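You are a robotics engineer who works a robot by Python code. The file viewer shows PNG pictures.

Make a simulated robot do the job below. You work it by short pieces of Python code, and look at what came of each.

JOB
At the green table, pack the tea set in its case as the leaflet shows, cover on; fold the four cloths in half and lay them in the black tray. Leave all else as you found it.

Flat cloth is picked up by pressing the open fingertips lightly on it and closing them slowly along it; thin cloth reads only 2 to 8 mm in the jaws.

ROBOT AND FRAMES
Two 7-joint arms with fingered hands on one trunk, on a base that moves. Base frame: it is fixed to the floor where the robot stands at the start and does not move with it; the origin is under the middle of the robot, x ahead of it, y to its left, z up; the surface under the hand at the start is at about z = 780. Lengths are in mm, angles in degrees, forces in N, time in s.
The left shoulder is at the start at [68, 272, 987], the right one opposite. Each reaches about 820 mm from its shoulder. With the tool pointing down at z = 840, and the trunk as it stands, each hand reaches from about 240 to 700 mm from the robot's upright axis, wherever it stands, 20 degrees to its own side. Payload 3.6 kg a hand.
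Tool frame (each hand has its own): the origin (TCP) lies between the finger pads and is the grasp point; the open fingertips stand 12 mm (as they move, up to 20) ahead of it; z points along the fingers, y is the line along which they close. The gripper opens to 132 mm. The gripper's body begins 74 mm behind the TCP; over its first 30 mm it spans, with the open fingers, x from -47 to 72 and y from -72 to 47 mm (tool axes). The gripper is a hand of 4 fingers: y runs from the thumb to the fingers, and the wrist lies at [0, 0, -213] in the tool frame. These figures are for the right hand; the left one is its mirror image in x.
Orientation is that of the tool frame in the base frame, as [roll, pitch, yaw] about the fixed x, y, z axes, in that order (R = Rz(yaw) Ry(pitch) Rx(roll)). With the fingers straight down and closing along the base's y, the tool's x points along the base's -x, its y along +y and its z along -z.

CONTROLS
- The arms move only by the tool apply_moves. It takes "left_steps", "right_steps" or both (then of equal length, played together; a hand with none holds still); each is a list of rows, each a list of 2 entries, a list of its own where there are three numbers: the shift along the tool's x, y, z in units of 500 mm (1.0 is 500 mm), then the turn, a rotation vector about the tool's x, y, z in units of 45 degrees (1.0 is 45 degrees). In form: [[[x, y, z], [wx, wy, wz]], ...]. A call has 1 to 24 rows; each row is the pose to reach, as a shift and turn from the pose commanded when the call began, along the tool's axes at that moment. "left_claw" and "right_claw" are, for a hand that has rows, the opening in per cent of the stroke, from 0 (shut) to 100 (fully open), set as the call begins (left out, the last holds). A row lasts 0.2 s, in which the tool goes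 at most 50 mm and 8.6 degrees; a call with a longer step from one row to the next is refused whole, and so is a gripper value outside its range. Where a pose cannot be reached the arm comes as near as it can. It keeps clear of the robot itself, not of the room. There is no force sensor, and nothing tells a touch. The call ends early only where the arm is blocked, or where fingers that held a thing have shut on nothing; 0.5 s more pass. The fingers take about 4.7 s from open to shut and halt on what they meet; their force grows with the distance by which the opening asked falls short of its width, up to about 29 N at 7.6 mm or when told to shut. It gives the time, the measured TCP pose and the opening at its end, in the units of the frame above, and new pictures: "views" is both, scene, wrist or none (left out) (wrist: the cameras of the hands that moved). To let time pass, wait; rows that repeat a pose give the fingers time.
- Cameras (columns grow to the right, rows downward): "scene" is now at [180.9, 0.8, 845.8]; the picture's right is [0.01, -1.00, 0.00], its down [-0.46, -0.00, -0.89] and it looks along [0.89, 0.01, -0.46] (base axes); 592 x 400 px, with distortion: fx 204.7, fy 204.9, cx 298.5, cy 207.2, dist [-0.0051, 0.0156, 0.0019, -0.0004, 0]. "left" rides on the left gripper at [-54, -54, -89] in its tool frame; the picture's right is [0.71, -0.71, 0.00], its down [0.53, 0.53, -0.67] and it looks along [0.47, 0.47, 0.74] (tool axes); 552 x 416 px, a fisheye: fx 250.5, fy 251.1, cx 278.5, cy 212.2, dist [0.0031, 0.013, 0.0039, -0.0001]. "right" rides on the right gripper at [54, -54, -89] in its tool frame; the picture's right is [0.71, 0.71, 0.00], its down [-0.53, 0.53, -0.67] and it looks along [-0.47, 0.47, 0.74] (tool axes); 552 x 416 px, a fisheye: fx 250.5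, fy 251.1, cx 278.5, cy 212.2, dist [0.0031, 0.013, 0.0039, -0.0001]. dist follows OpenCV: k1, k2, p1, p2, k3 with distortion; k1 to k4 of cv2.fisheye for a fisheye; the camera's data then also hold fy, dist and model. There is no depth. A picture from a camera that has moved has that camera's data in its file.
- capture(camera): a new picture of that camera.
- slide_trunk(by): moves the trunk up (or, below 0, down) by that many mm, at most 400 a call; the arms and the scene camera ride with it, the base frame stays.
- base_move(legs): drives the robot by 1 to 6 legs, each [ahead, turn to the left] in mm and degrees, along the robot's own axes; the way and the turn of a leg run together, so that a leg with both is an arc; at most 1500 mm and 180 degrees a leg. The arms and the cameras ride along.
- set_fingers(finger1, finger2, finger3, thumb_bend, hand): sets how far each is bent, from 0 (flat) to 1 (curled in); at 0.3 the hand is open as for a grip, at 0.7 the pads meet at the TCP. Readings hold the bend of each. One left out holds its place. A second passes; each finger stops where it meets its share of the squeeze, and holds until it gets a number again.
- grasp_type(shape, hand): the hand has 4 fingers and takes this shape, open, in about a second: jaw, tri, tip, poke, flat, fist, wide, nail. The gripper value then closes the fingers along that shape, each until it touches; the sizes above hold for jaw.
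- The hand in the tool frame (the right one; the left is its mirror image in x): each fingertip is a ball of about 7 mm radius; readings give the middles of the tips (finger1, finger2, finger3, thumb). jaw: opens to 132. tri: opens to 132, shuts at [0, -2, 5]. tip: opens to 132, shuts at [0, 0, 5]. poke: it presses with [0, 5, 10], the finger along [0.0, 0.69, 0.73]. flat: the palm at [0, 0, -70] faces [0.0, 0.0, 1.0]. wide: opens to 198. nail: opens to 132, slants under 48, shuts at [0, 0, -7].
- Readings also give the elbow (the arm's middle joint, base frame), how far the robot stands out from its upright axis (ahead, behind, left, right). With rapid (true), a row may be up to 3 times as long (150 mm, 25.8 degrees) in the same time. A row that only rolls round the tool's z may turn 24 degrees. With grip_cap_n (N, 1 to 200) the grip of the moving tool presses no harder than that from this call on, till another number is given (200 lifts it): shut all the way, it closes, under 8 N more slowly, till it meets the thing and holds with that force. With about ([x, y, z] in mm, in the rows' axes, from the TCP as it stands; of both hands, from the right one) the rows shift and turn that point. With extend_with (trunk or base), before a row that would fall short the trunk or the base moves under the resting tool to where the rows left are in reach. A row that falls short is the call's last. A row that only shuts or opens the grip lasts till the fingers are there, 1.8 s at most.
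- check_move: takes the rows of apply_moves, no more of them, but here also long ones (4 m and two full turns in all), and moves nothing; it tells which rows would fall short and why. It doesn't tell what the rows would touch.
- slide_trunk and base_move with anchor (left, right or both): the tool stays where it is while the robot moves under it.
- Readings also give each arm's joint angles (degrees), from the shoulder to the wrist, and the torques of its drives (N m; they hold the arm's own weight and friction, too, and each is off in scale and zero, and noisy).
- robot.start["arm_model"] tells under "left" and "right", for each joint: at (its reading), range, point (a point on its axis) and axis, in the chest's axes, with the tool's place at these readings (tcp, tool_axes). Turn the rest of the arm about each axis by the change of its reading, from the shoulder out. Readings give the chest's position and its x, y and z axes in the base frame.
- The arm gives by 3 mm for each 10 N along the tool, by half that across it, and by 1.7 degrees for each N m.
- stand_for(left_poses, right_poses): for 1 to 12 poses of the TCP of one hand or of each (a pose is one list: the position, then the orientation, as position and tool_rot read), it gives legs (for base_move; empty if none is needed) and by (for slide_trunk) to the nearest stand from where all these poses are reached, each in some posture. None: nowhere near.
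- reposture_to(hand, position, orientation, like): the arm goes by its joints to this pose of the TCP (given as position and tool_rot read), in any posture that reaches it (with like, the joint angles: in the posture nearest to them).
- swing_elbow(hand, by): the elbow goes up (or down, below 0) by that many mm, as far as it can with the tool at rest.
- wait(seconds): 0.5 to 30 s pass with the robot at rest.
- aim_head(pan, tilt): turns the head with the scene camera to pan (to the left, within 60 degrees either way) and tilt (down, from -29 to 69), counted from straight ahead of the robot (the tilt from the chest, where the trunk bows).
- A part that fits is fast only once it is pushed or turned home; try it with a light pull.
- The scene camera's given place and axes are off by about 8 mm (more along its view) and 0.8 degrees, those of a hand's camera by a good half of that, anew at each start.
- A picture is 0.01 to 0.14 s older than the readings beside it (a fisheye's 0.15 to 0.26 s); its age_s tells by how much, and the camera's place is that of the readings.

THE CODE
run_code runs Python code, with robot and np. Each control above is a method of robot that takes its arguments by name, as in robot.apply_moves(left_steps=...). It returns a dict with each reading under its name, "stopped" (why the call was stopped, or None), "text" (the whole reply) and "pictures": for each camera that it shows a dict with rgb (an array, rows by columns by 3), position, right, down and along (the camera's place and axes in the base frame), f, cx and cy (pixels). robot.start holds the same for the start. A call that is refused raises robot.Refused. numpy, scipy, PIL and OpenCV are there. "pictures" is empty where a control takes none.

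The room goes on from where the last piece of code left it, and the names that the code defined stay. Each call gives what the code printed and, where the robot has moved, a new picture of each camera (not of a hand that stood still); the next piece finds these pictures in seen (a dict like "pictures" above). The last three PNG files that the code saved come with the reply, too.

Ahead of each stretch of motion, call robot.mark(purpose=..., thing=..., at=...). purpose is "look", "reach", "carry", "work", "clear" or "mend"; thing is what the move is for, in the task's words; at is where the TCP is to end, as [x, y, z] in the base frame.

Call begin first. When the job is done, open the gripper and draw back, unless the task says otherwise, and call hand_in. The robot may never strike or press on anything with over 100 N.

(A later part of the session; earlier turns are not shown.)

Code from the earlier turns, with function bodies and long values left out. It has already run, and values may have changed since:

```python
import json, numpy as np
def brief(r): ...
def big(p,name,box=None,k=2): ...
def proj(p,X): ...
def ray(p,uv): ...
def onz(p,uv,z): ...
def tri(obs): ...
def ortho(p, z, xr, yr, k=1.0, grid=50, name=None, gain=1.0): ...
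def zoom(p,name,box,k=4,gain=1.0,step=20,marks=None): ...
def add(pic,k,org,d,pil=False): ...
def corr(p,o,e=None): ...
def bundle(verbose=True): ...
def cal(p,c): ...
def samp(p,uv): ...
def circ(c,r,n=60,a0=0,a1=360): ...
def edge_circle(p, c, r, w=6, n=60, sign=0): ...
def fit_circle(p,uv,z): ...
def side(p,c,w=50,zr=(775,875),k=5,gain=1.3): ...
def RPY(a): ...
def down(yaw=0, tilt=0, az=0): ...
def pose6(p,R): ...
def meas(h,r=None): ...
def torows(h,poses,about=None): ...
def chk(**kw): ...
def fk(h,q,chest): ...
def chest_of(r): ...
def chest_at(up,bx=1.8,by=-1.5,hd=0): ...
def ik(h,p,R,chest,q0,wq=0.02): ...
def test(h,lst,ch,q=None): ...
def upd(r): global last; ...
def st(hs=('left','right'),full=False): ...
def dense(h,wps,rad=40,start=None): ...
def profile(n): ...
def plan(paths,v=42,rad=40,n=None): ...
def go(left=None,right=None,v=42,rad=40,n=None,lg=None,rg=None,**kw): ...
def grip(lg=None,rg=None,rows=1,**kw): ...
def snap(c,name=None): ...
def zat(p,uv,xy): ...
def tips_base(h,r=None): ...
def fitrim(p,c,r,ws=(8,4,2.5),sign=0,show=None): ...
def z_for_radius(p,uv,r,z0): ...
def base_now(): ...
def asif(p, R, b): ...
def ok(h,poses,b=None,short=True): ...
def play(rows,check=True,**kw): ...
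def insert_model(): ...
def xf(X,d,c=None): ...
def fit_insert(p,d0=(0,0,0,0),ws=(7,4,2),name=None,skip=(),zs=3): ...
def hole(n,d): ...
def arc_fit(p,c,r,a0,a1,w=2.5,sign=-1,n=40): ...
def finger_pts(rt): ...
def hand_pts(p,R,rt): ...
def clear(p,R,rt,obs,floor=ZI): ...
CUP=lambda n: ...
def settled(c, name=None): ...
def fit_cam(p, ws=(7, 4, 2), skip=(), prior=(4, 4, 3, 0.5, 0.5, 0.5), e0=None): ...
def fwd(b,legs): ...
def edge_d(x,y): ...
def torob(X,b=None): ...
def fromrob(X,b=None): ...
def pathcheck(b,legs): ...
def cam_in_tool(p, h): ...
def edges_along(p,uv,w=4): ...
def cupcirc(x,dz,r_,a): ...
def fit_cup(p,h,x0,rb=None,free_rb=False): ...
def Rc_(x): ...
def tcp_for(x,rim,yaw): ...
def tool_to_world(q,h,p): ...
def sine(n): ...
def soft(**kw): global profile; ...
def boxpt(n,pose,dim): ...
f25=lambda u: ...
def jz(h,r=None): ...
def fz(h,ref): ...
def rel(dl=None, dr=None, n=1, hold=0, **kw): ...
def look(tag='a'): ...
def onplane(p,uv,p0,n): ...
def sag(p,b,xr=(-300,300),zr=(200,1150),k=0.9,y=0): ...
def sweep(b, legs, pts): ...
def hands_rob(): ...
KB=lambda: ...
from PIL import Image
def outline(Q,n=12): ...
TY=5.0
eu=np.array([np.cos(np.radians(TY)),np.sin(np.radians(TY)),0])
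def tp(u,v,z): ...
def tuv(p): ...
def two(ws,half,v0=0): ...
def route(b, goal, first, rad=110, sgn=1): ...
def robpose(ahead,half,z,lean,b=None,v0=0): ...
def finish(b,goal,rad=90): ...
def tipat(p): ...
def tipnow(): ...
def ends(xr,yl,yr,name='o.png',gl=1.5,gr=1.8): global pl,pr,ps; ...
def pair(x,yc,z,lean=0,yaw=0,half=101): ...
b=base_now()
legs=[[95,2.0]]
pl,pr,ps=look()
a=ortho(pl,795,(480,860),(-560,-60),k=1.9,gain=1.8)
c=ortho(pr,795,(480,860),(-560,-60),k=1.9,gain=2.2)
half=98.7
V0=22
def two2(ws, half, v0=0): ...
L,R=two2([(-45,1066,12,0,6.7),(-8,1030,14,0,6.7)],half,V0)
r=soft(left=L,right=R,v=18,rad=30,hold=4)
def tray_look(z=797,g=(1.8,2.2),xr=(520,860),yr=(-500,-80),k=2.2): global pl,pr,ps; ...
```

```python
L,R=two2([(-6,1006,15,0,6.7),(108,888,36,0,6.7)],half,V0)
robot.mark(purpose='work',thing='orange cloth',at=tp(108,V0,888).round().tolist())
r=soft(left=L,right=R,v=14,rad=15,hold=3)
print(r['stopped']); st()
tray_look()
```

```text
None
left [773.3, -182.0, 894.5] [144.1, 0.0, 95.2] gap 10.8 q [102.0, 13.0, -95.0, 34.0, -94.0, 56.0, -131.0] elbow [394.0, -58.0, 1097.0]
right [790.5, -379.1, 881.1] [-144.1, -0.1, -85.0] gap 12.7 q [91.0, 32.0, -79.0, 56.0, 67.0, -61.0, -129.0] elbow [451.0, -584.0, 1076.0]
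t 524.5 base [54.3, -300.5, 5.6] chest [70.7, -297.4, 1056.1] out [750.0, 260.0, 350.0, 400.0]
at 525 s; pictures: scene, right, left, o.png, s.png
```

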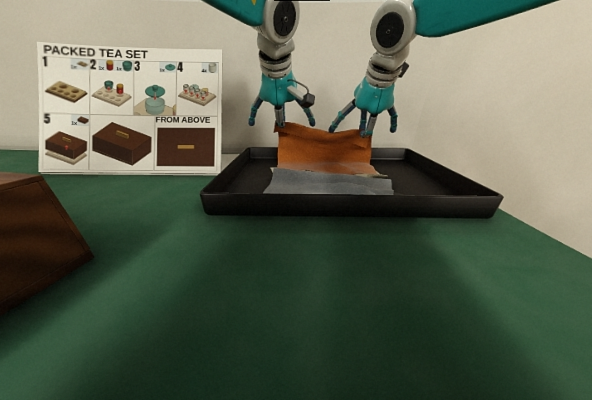

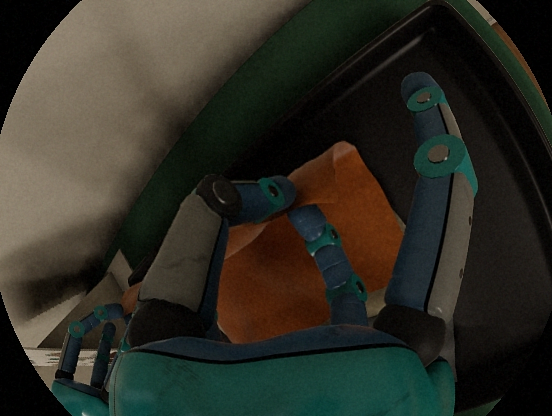

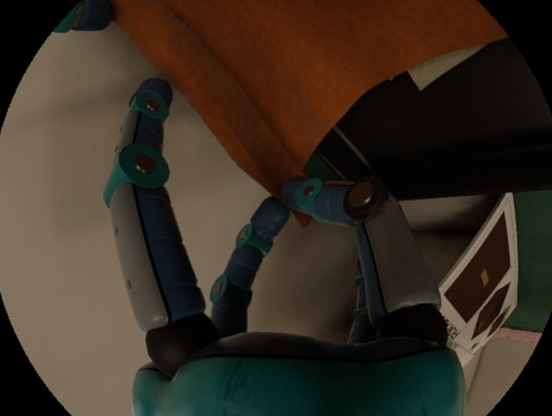

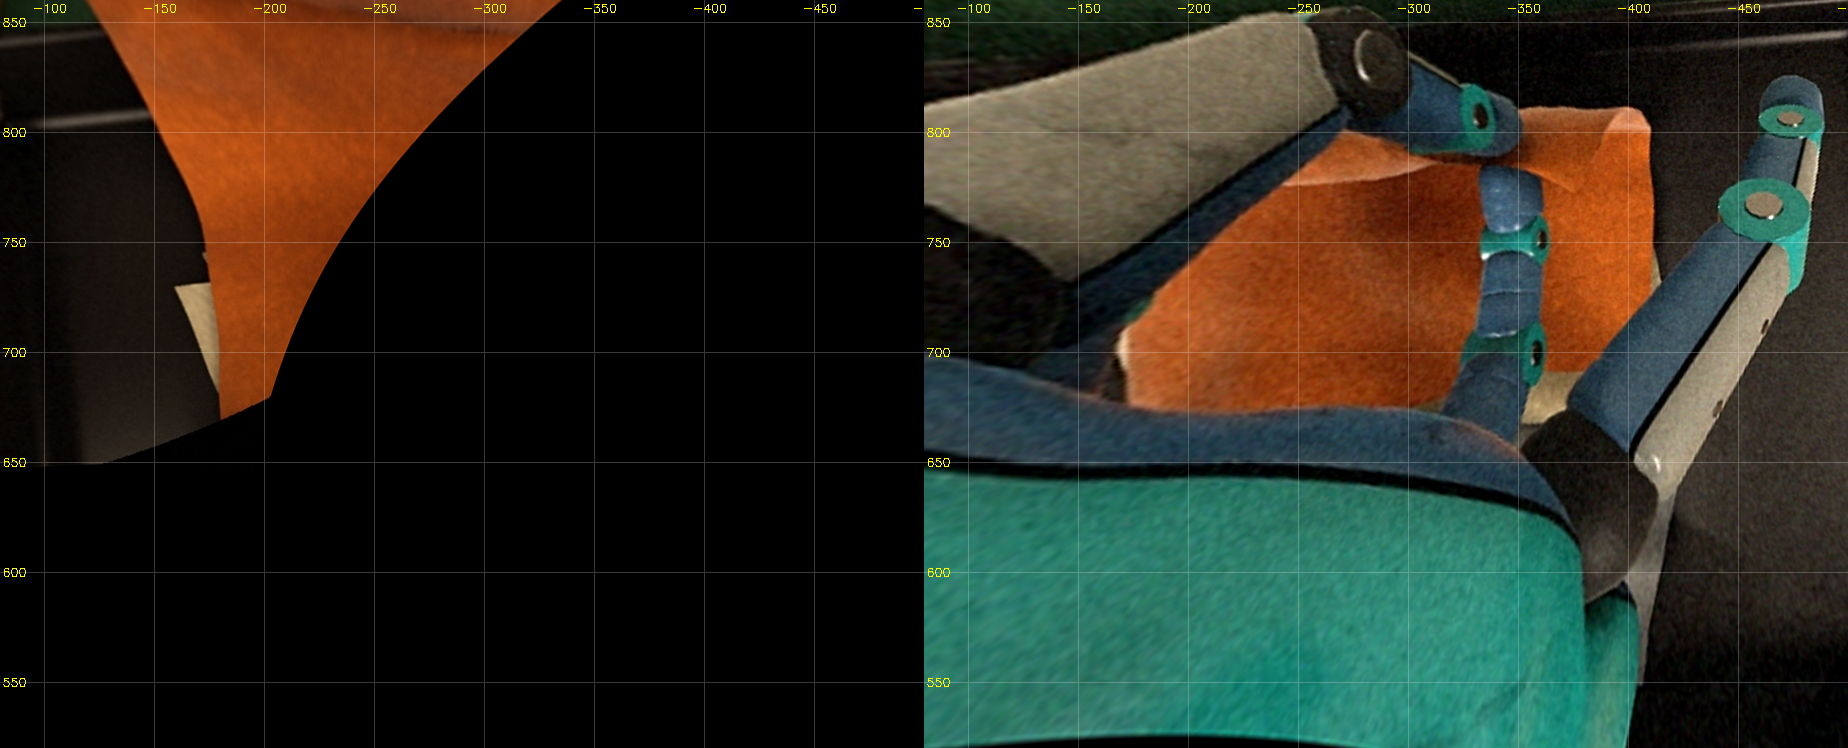

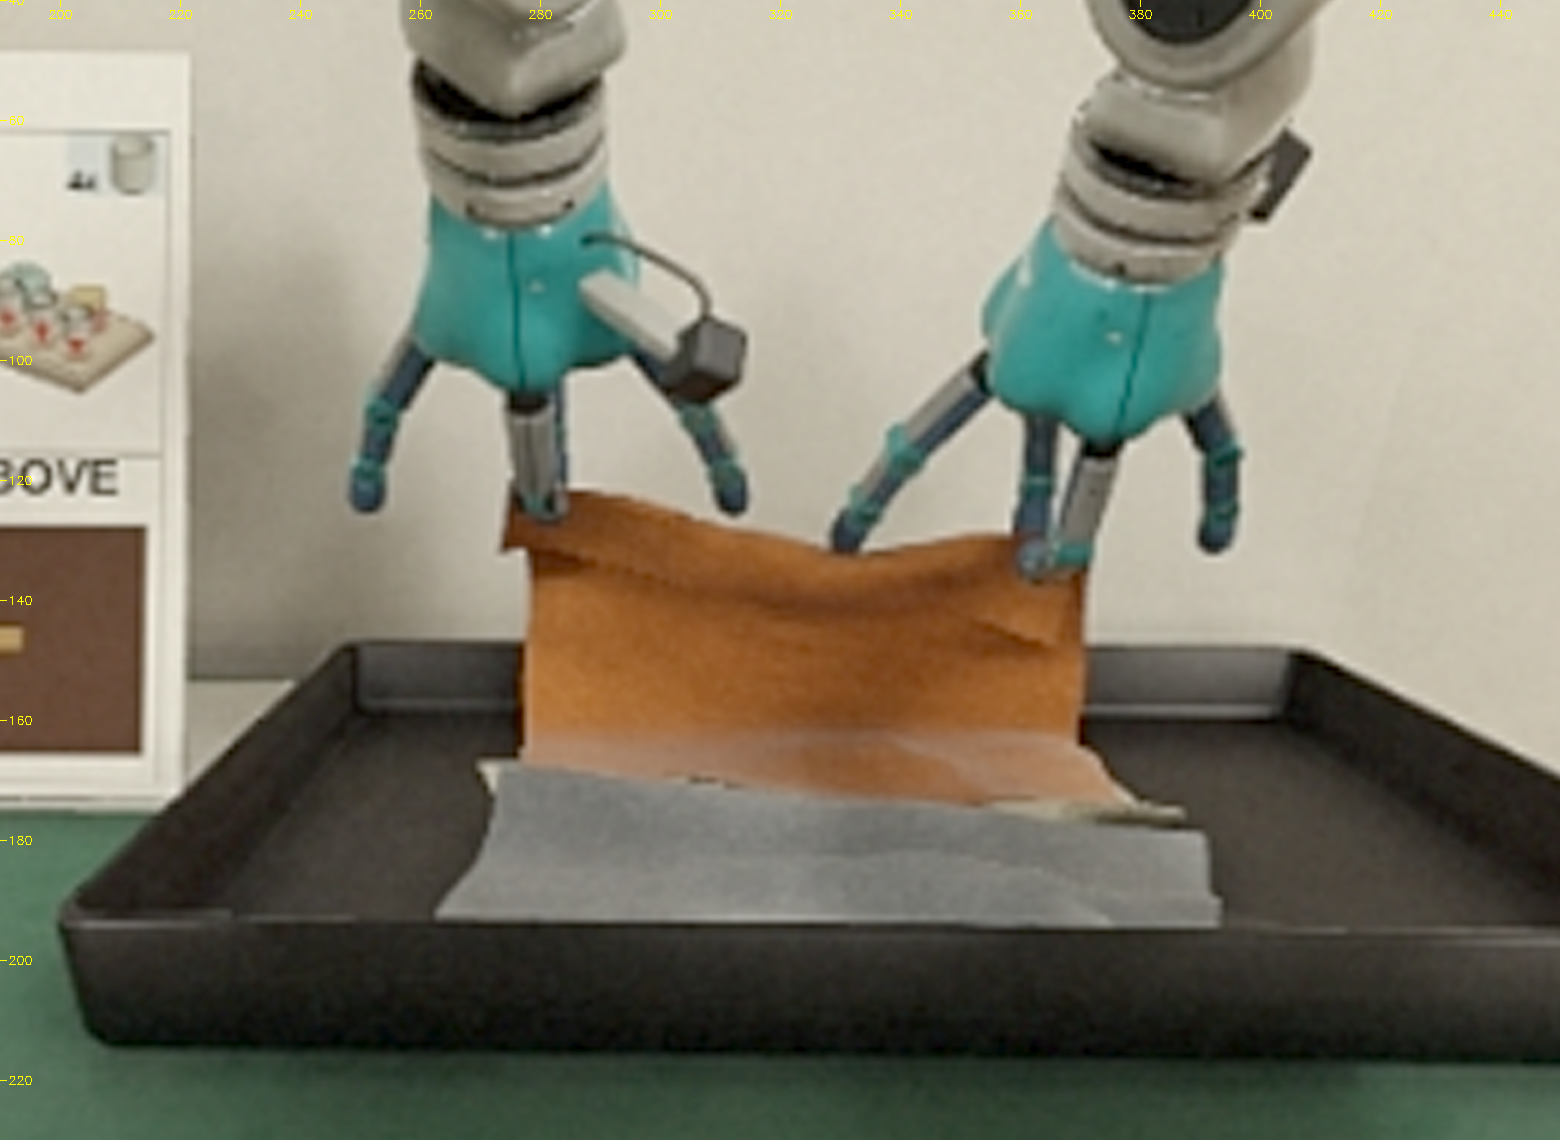

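```python
V0=18
L,R=two2([(75,872,29,-3,4),(30,850,18,-6,0)],half,V0)
robot.mark(purpose='work',thing='orange cloth',at=tp(30,V0,850).round().tolist())
r=soft(left=L,right=R,v=12,rad=15,hold=3)
print(r['stopped']); st()
tray_look(z=802,xr=(600,840),yr=(-470,-110),k=2.6)
Image.fromarray(np.hstack([zoom(pl,None,(220,0,480,260),3.6,1.9),zoom(pr,None,(200,60,460,320),3.6,2.2)])).save('a.png')
```

```text
None
left [690.3, -192.9, 850.0] [161.9, 0.2, 94.8] gap 10.8 q [100.0, 19.0, -93.0, 50.0, -87.0, 67.0, -128.0] elbow [396.0, -24.0, 1100.0]
right [718.9, -387.7, 849.9] [-161.9, -0.1, -85.3] gap 12.7 q [89.0, 34.0, -76.0, 62.0, 78.0, -74.0, -131.0] elbow [450.0, -600.0, 1072.0]
t 527.8 base [54.3, -300.5, 5.6] chest [70.6, -297.4, 1056.1] out [690.0, 250.0, 340.0, 410.0]
at 528 s; pictures: scene, right, left, o.png, s.png, a.png
```

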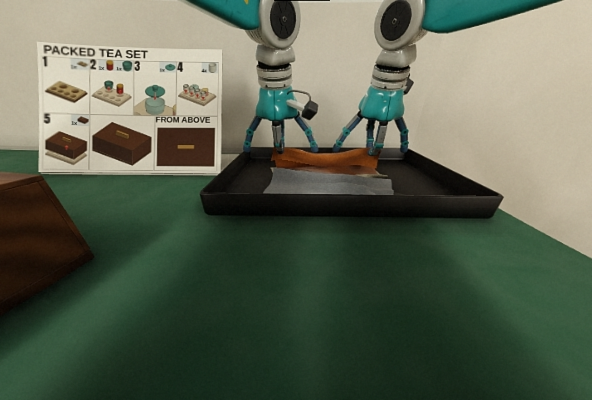

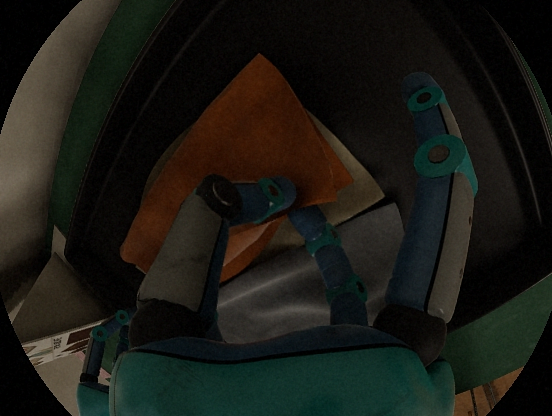

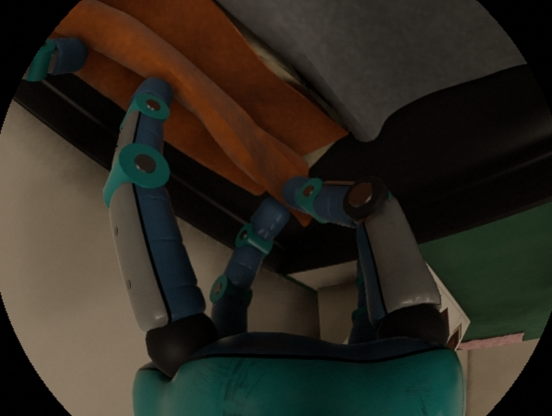

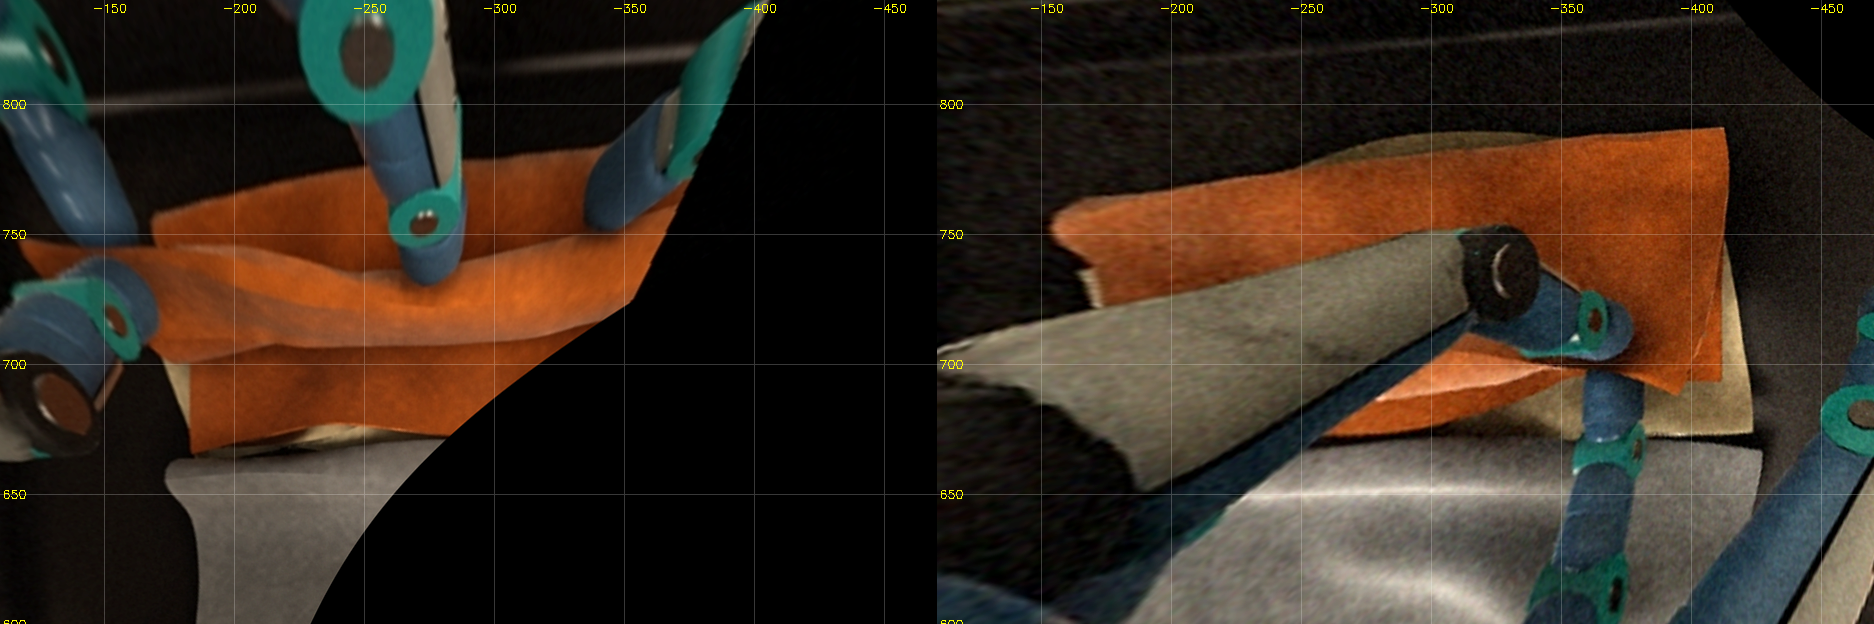

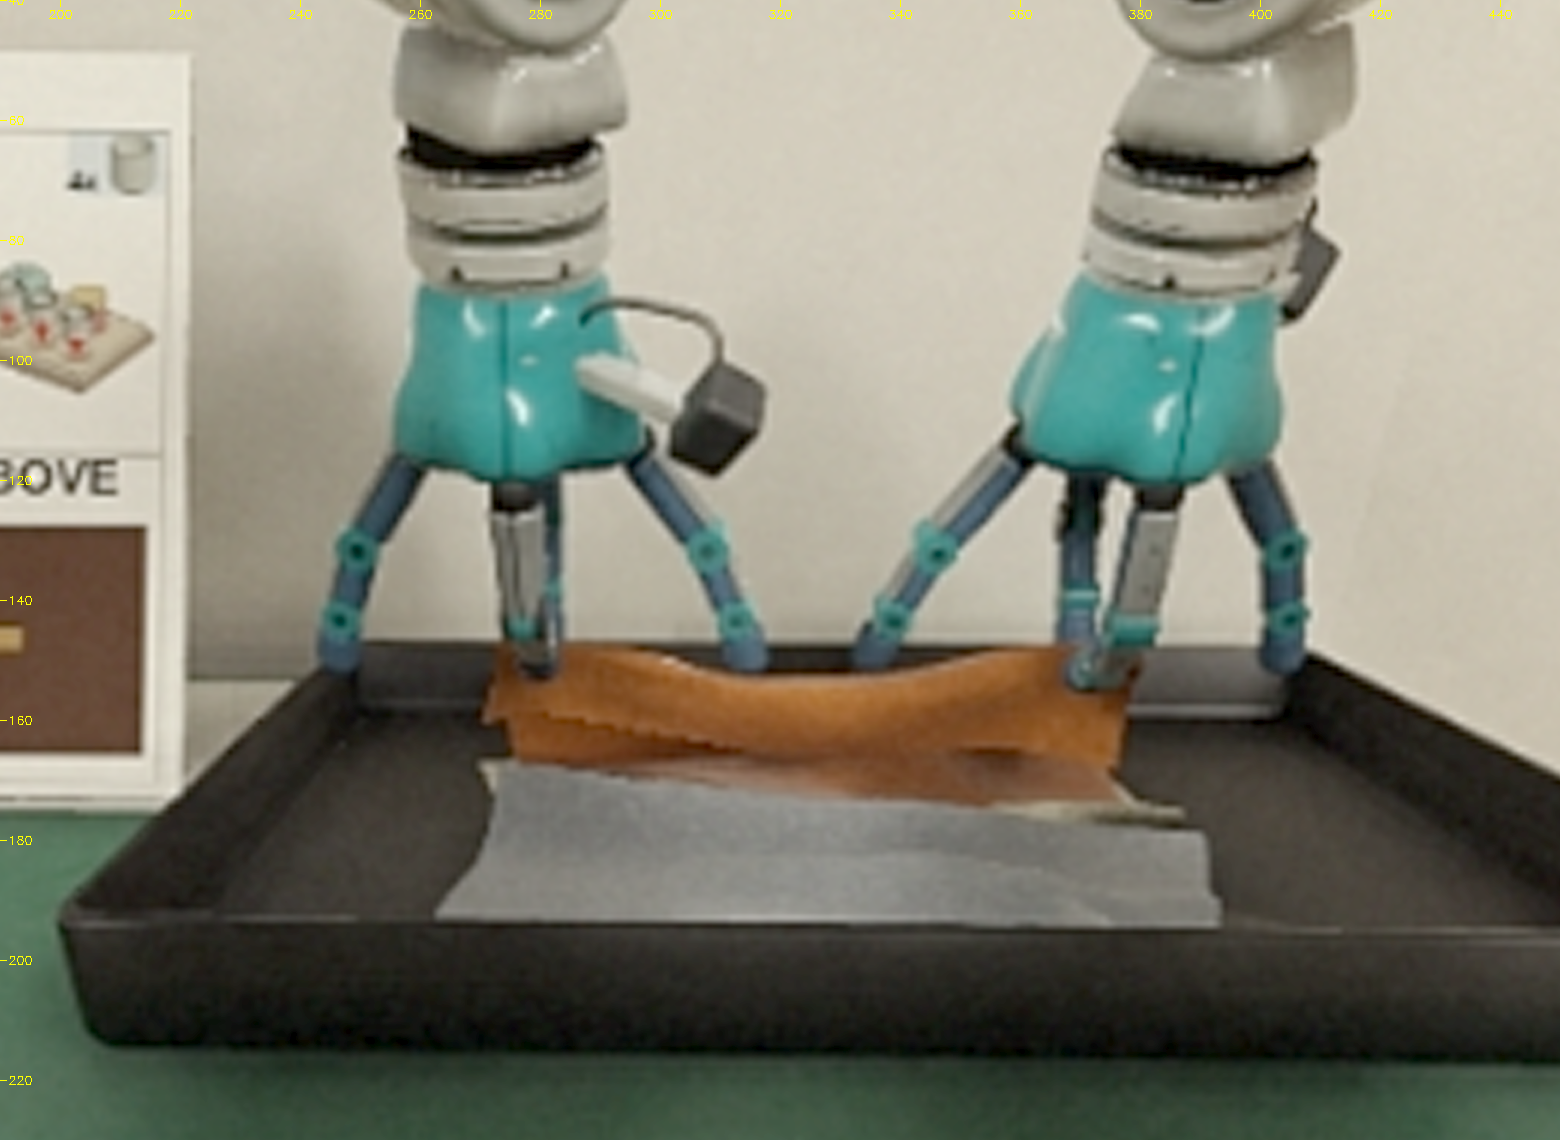

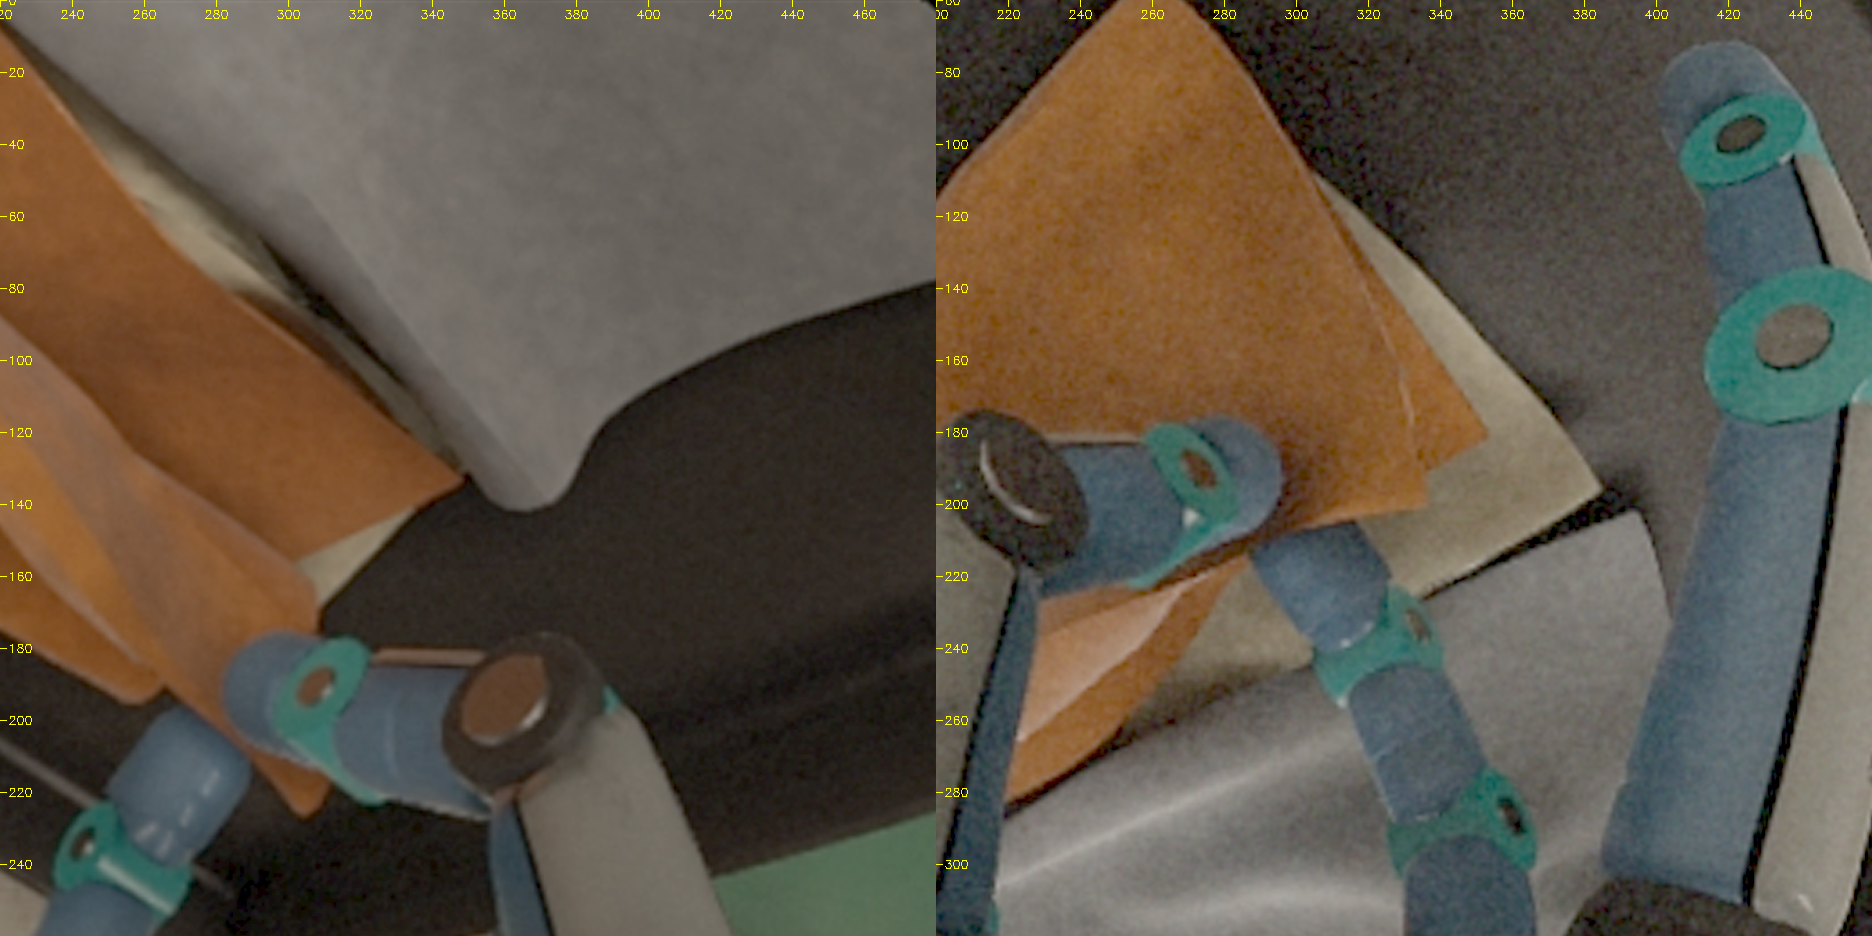

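```python
print('TL',tri([(pl,np.array([308.,172])),(ps,np.array([270.7,160.2]))]))
print('TL ray',[np.round(onz(pl,np.array([308.,172]),z)).tolist() for z in (830,822,815)])
print('BL',[np.round(onz(pl,np.array([349.,134]),z)).tolist() for z in (795,800,805)])
print('BR',[np.round(onz(pr,np.array([353.5,181]),z)).tolist() for z in (795,800,805)])
print('scene hem', [np.round(onplane(ps,np.array(uv,float),tp(25,0,0),eu)).tolist() for uv in ((270.7,160.2),(320,166),(360,165),(373,168))])
print('BR scene',tri([(pr,np.array([353.5,181])),(ps,np.array([379.5,174.5]))]))
zoom(ps,'s.png',(255,135,405,195),12,1.6,step=10)
```

```text
TL (array([ 698.94241435, -170.04903643,  813.79438227]), [array([4.6, 9.5]), array([2.4, 1.6])])
TL ray [[685.0, -190.0, 830.0], [691.0, -184.0, 822.0], [696.0, -179.0, 815.0]]
BL [[668.0, -179.0, 795.0], [666.0, -182.0, 800.0], [664.0, -185.0, 805.0]]
BR [[691.0, -410.0, 795.0], [693.0, -411.0, 800.0], [695.0, -412.0, 805.0]]
scene hem [[689.0, -167.0, 820.0], [698.0, -281.0, 808.0], [707.0, -373.0, 811.0], [709.0, -404.0, 804.0]]
BR scene (array([ 690.74551355, -413.08473318,  796.12316402]), [array([ 4. , -1.1]), array([-1.3, -0.2])])
at 528 s; pictures: s.png
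```

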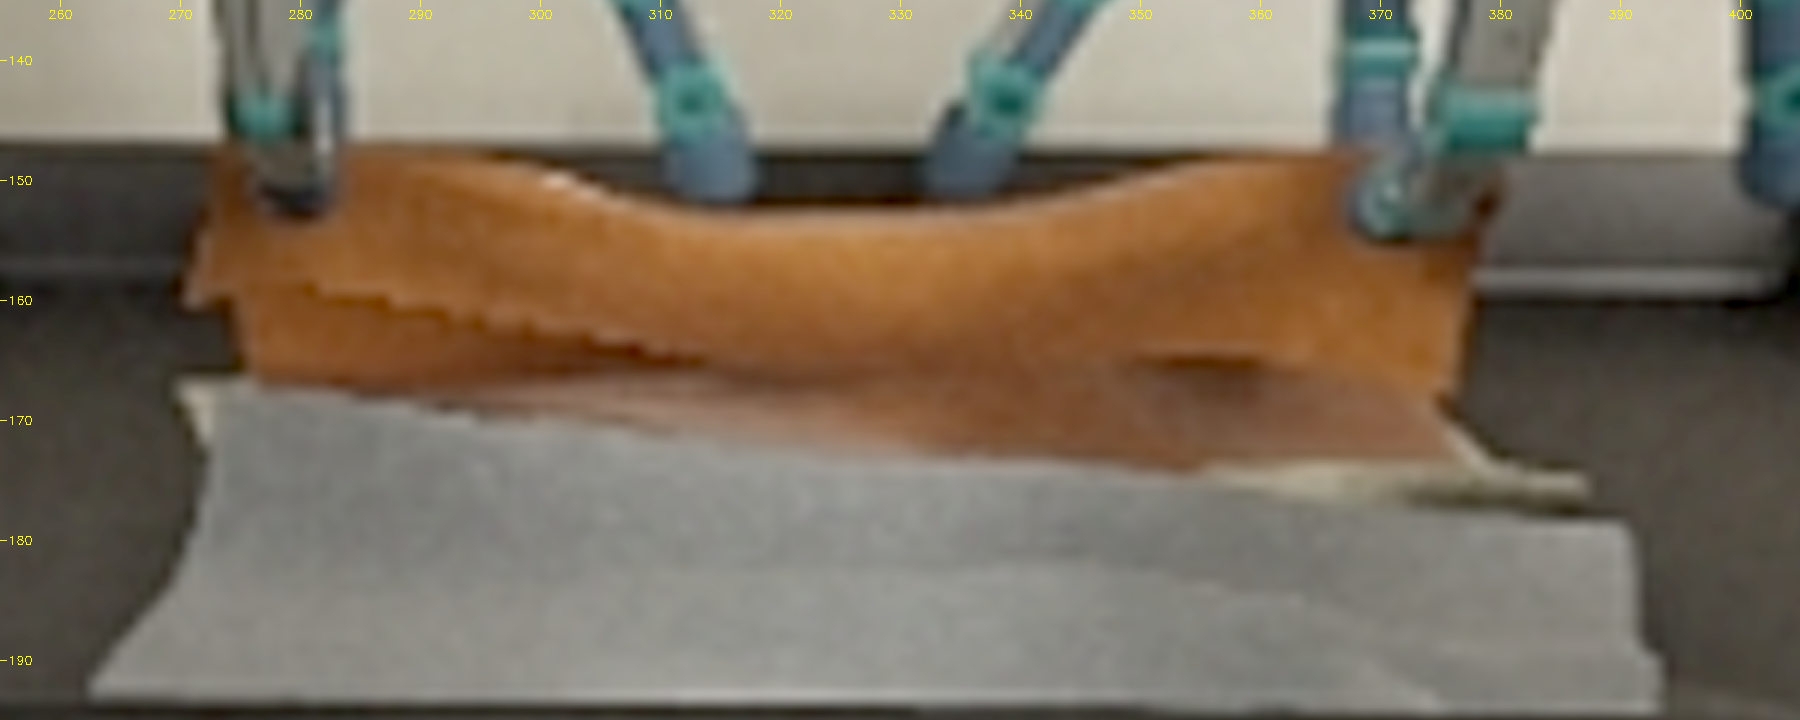

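```python
V0=12
L,R=two2([(14,850,12,-8,-3.5),(33,819,14,-10,-1)],half,V0)
print(ok('left',L),ok('right',R))
robot.mark(purpose='work',thing='orange cloth',at=tp(33,V0,819).round().tolist())
r=soft(left=L,right=R,v=8,rad=5,hold=3)
print(r['stopped']); st()
def tl2():
    tray_look(z=802,xr=(600,840),yr=(-470,-110),k=2.6)
    zoom(ps,'s.png',(255,135,405,195),12,1.6,step=10)
    Image.fromarray(np.hstack([zoom(pl,None,(220,0,480,260),3.6,1.9),zoom(pr,None,(200,60,460,320),3.6,2.2)])).save('a.png')
tl2()
```

```text
every row is in reach every row is in reach
None
left [688.7, -198.4, 817.9] [165.9, 0.0, 94.9] gap 10.8 q [97.0, 13.0, -92.0, 39.0, -84.0, 69.0, -134.0] elbow [395.0, -49.0, 1074.0]
right [726.1, -393.8, 819.9] [-165.9, 0.0, -84.9] gap 12.7 q [87.0, 30.0, -75.0, 53.0, 80.0, -74.0, -138.0] elbow [450.0, -582.0, 1053.0]
t 531.3 base [54.3, -300.5, 5.6] chest [70.6, -297.4, 1056.2] out [700.0, 250.0, 350.0, 390.0]
at 531 s; pictures: scene, right, left, o.png, s.png, a.png
```

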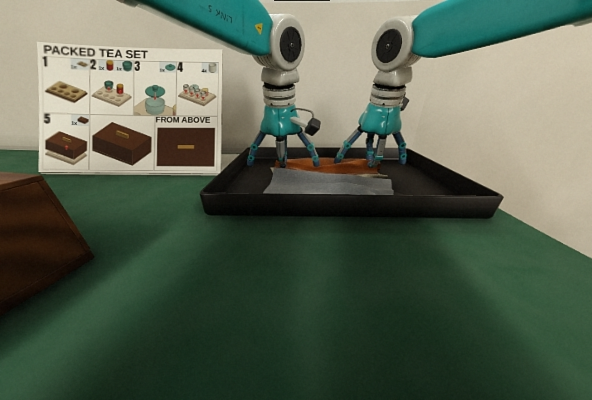

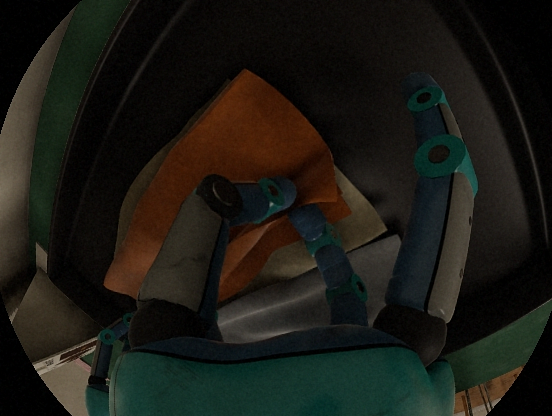

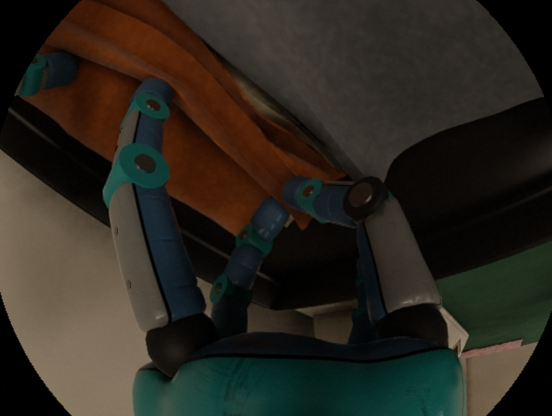

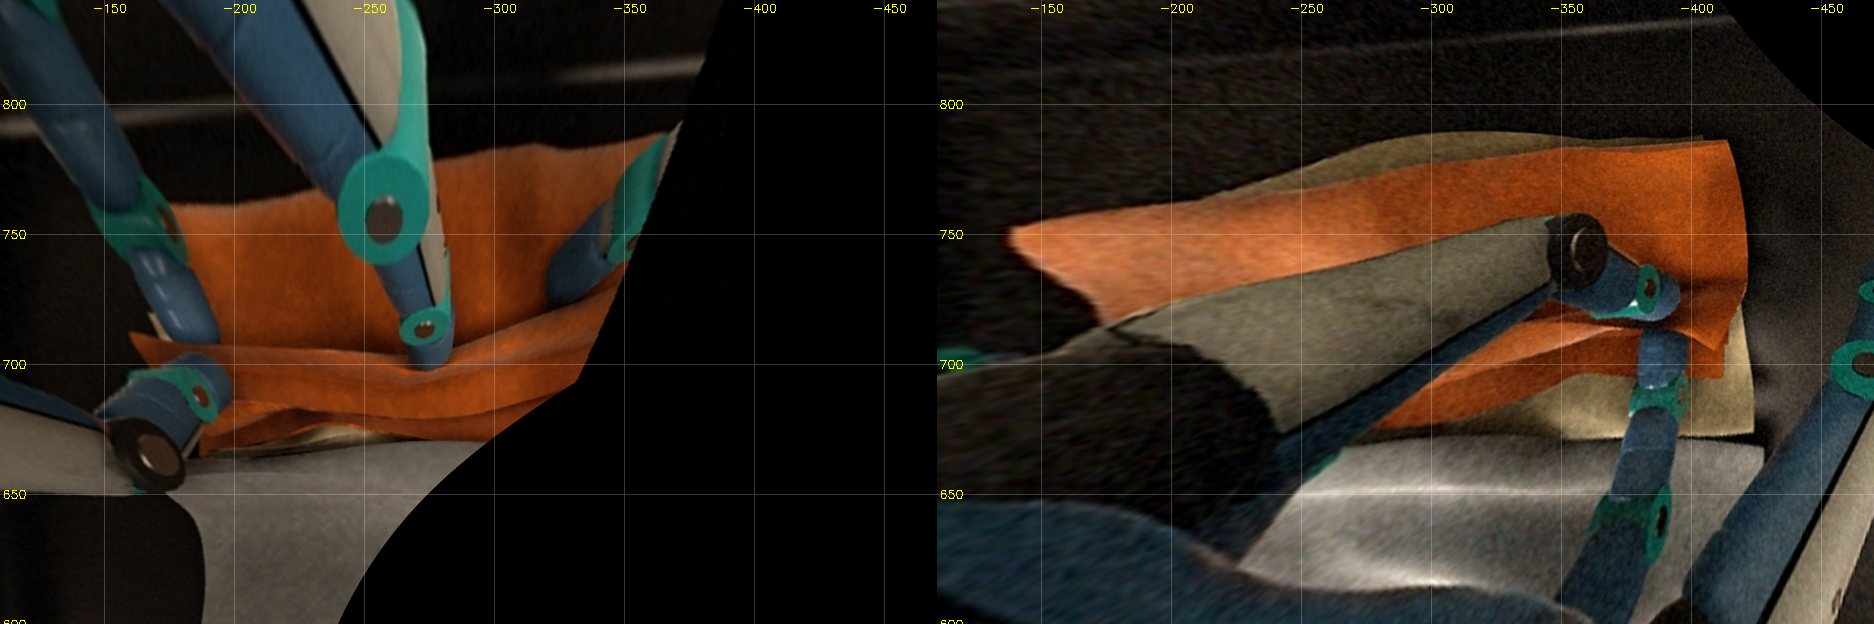

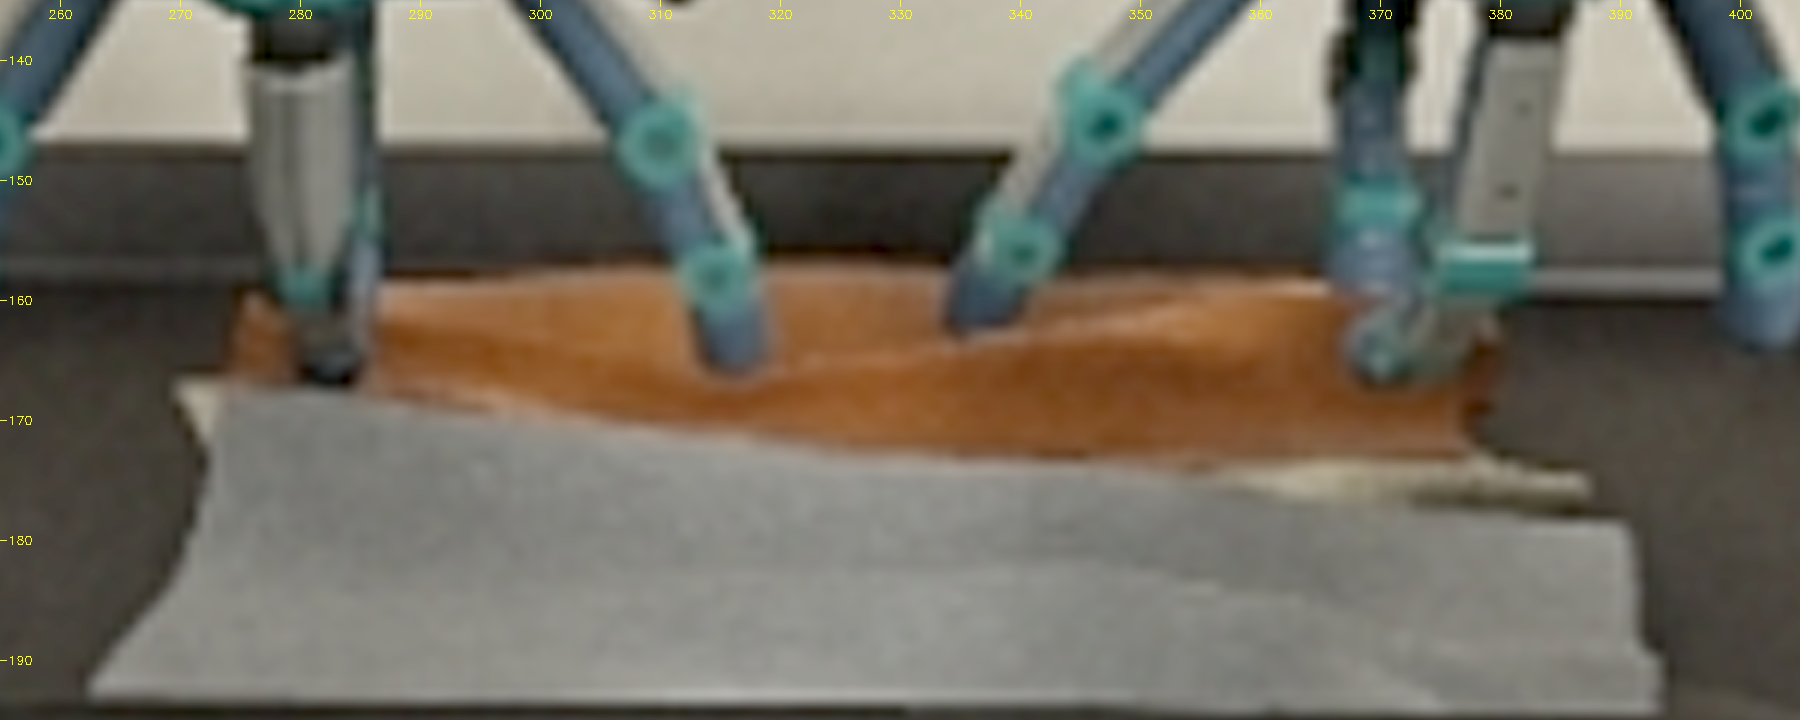

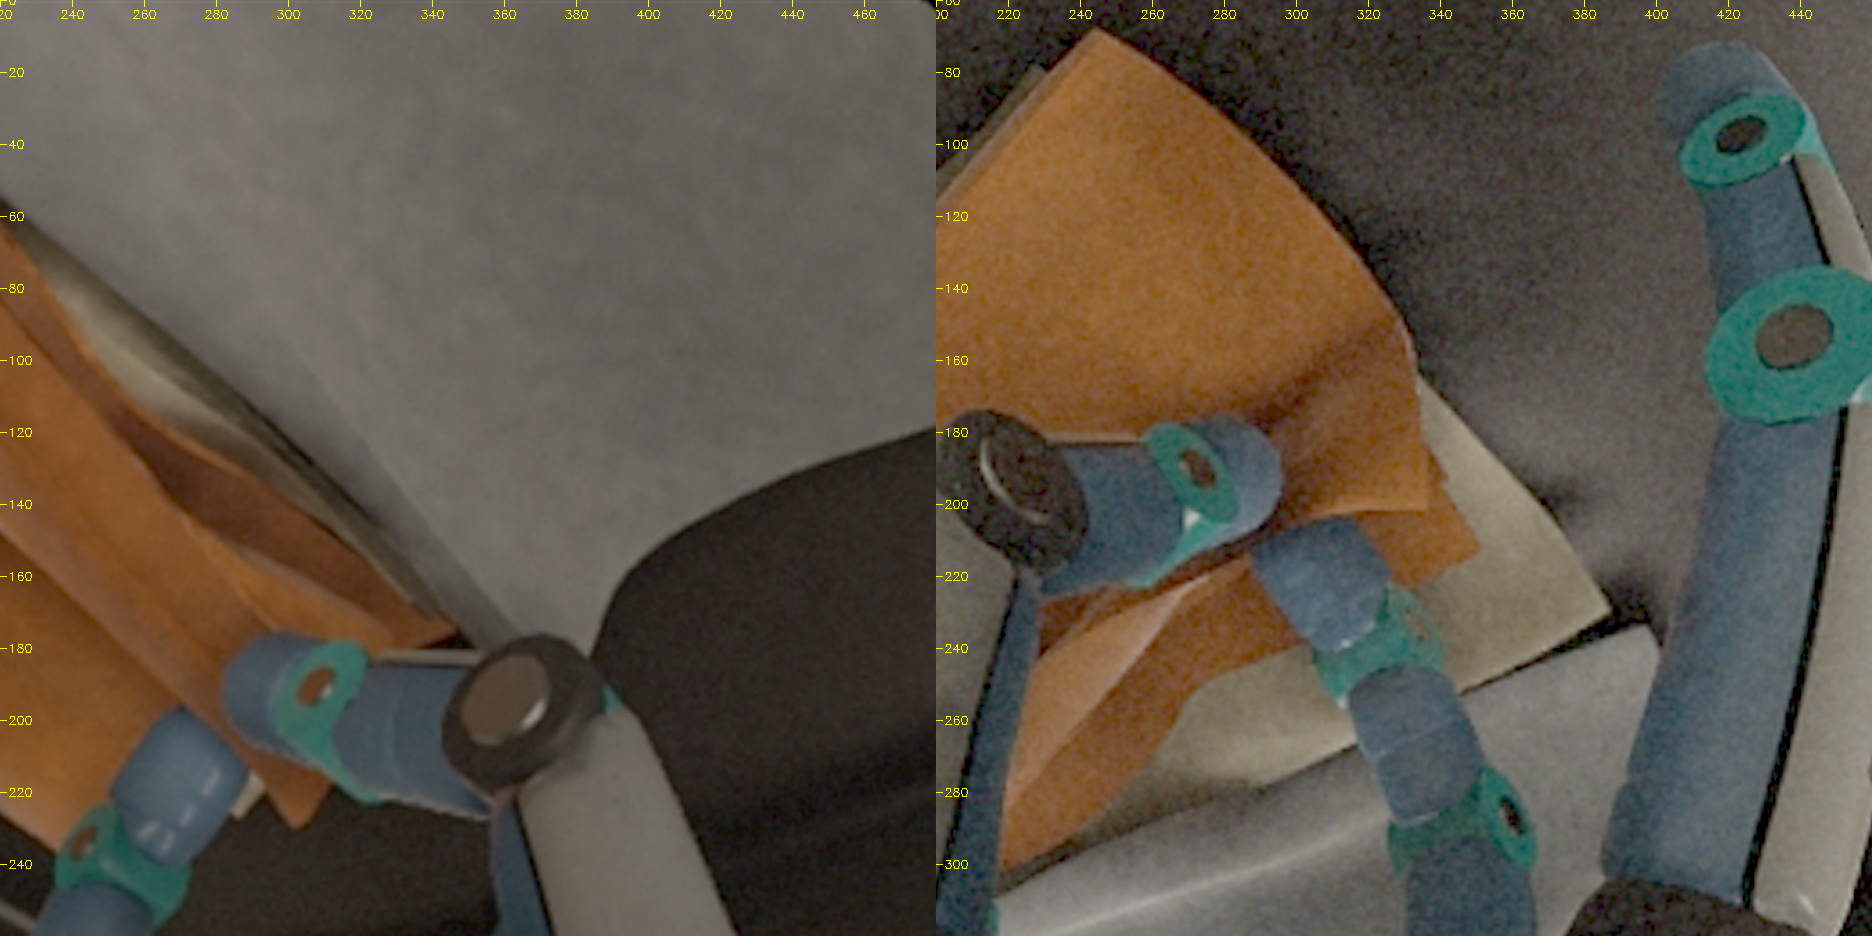

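```python
for t in (-10,-5,0,5,10):
    L,R=two2([(12,856,t,-6,-7)],half,V0); print(t,ok('left',L)[:40],'|',ok('right',R)[:40])
```

```text
-10 left hand would fall short: row 1 (row 1 | right hand would fall short: row 1 (row 
-5 left hand would fall short: row 1 (row 1 | every row is in reach
0 left hand would fall short: row 1 (row 1 | every row is in reach
5 every row is in reach | every row is in reach
10 every row is in reach | every row is in reach
at 531 s; pictures: scene
```

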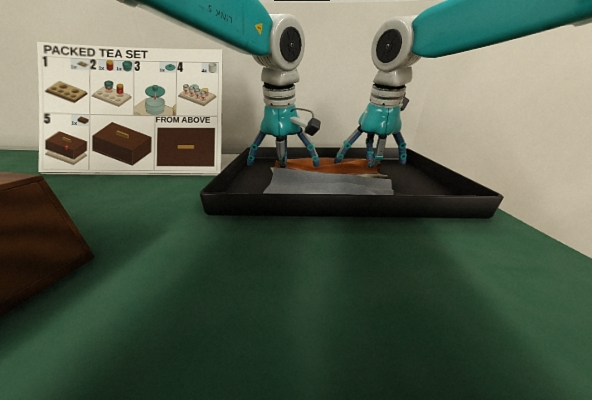

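```python
V0=14
def lp(u,z,t): return (tp(u,V0+half,z),down(TY-90,t,TY))
def rp(u,z,t): return (tp(u,V0-half,z),down(TY+90,t,TY))
L=[lp(22,845,12),lp(6,852,6)]; R=[rp(42,860,9),rp(14,868,-3)]
print(ok('left',L),ok('right',R))
robot.mark(purpose='mend',thing='orange cloth',at=tp(10,V0,860).round().tolist())
r=soft(left=L,right=R,v=10,rad=12,hold=3)
print(r['stopped']); st()
tl2()
```

```text
every row is in reach every row is in reach
None
left [672.7, -198.5, 851.8] [173.8, 0.1, 94.9] gap 10.7 q [100.0, 11.0, -88.0, 31.0, -78.0, 80.0, -141.0] elbow [393.0, -66.0, 1086.0]
right [697.7, -394.2, 868.0] [177.1, 0.2, -84.9] gap 12.5 q [94.0, 21.0, -71.0, 29.0, 90.0, -94.0, -153.0] elbow [448.0, -523.0, 1078.0]
t 535.2 base [54.3, -300.5, 5.6] chest [70.6, -297.4, 1056.1] out [710.0, 250.0, 350.0, 350.0]
at 535 s; pictures: scene, right, left, o.png, s.png, a.png
```

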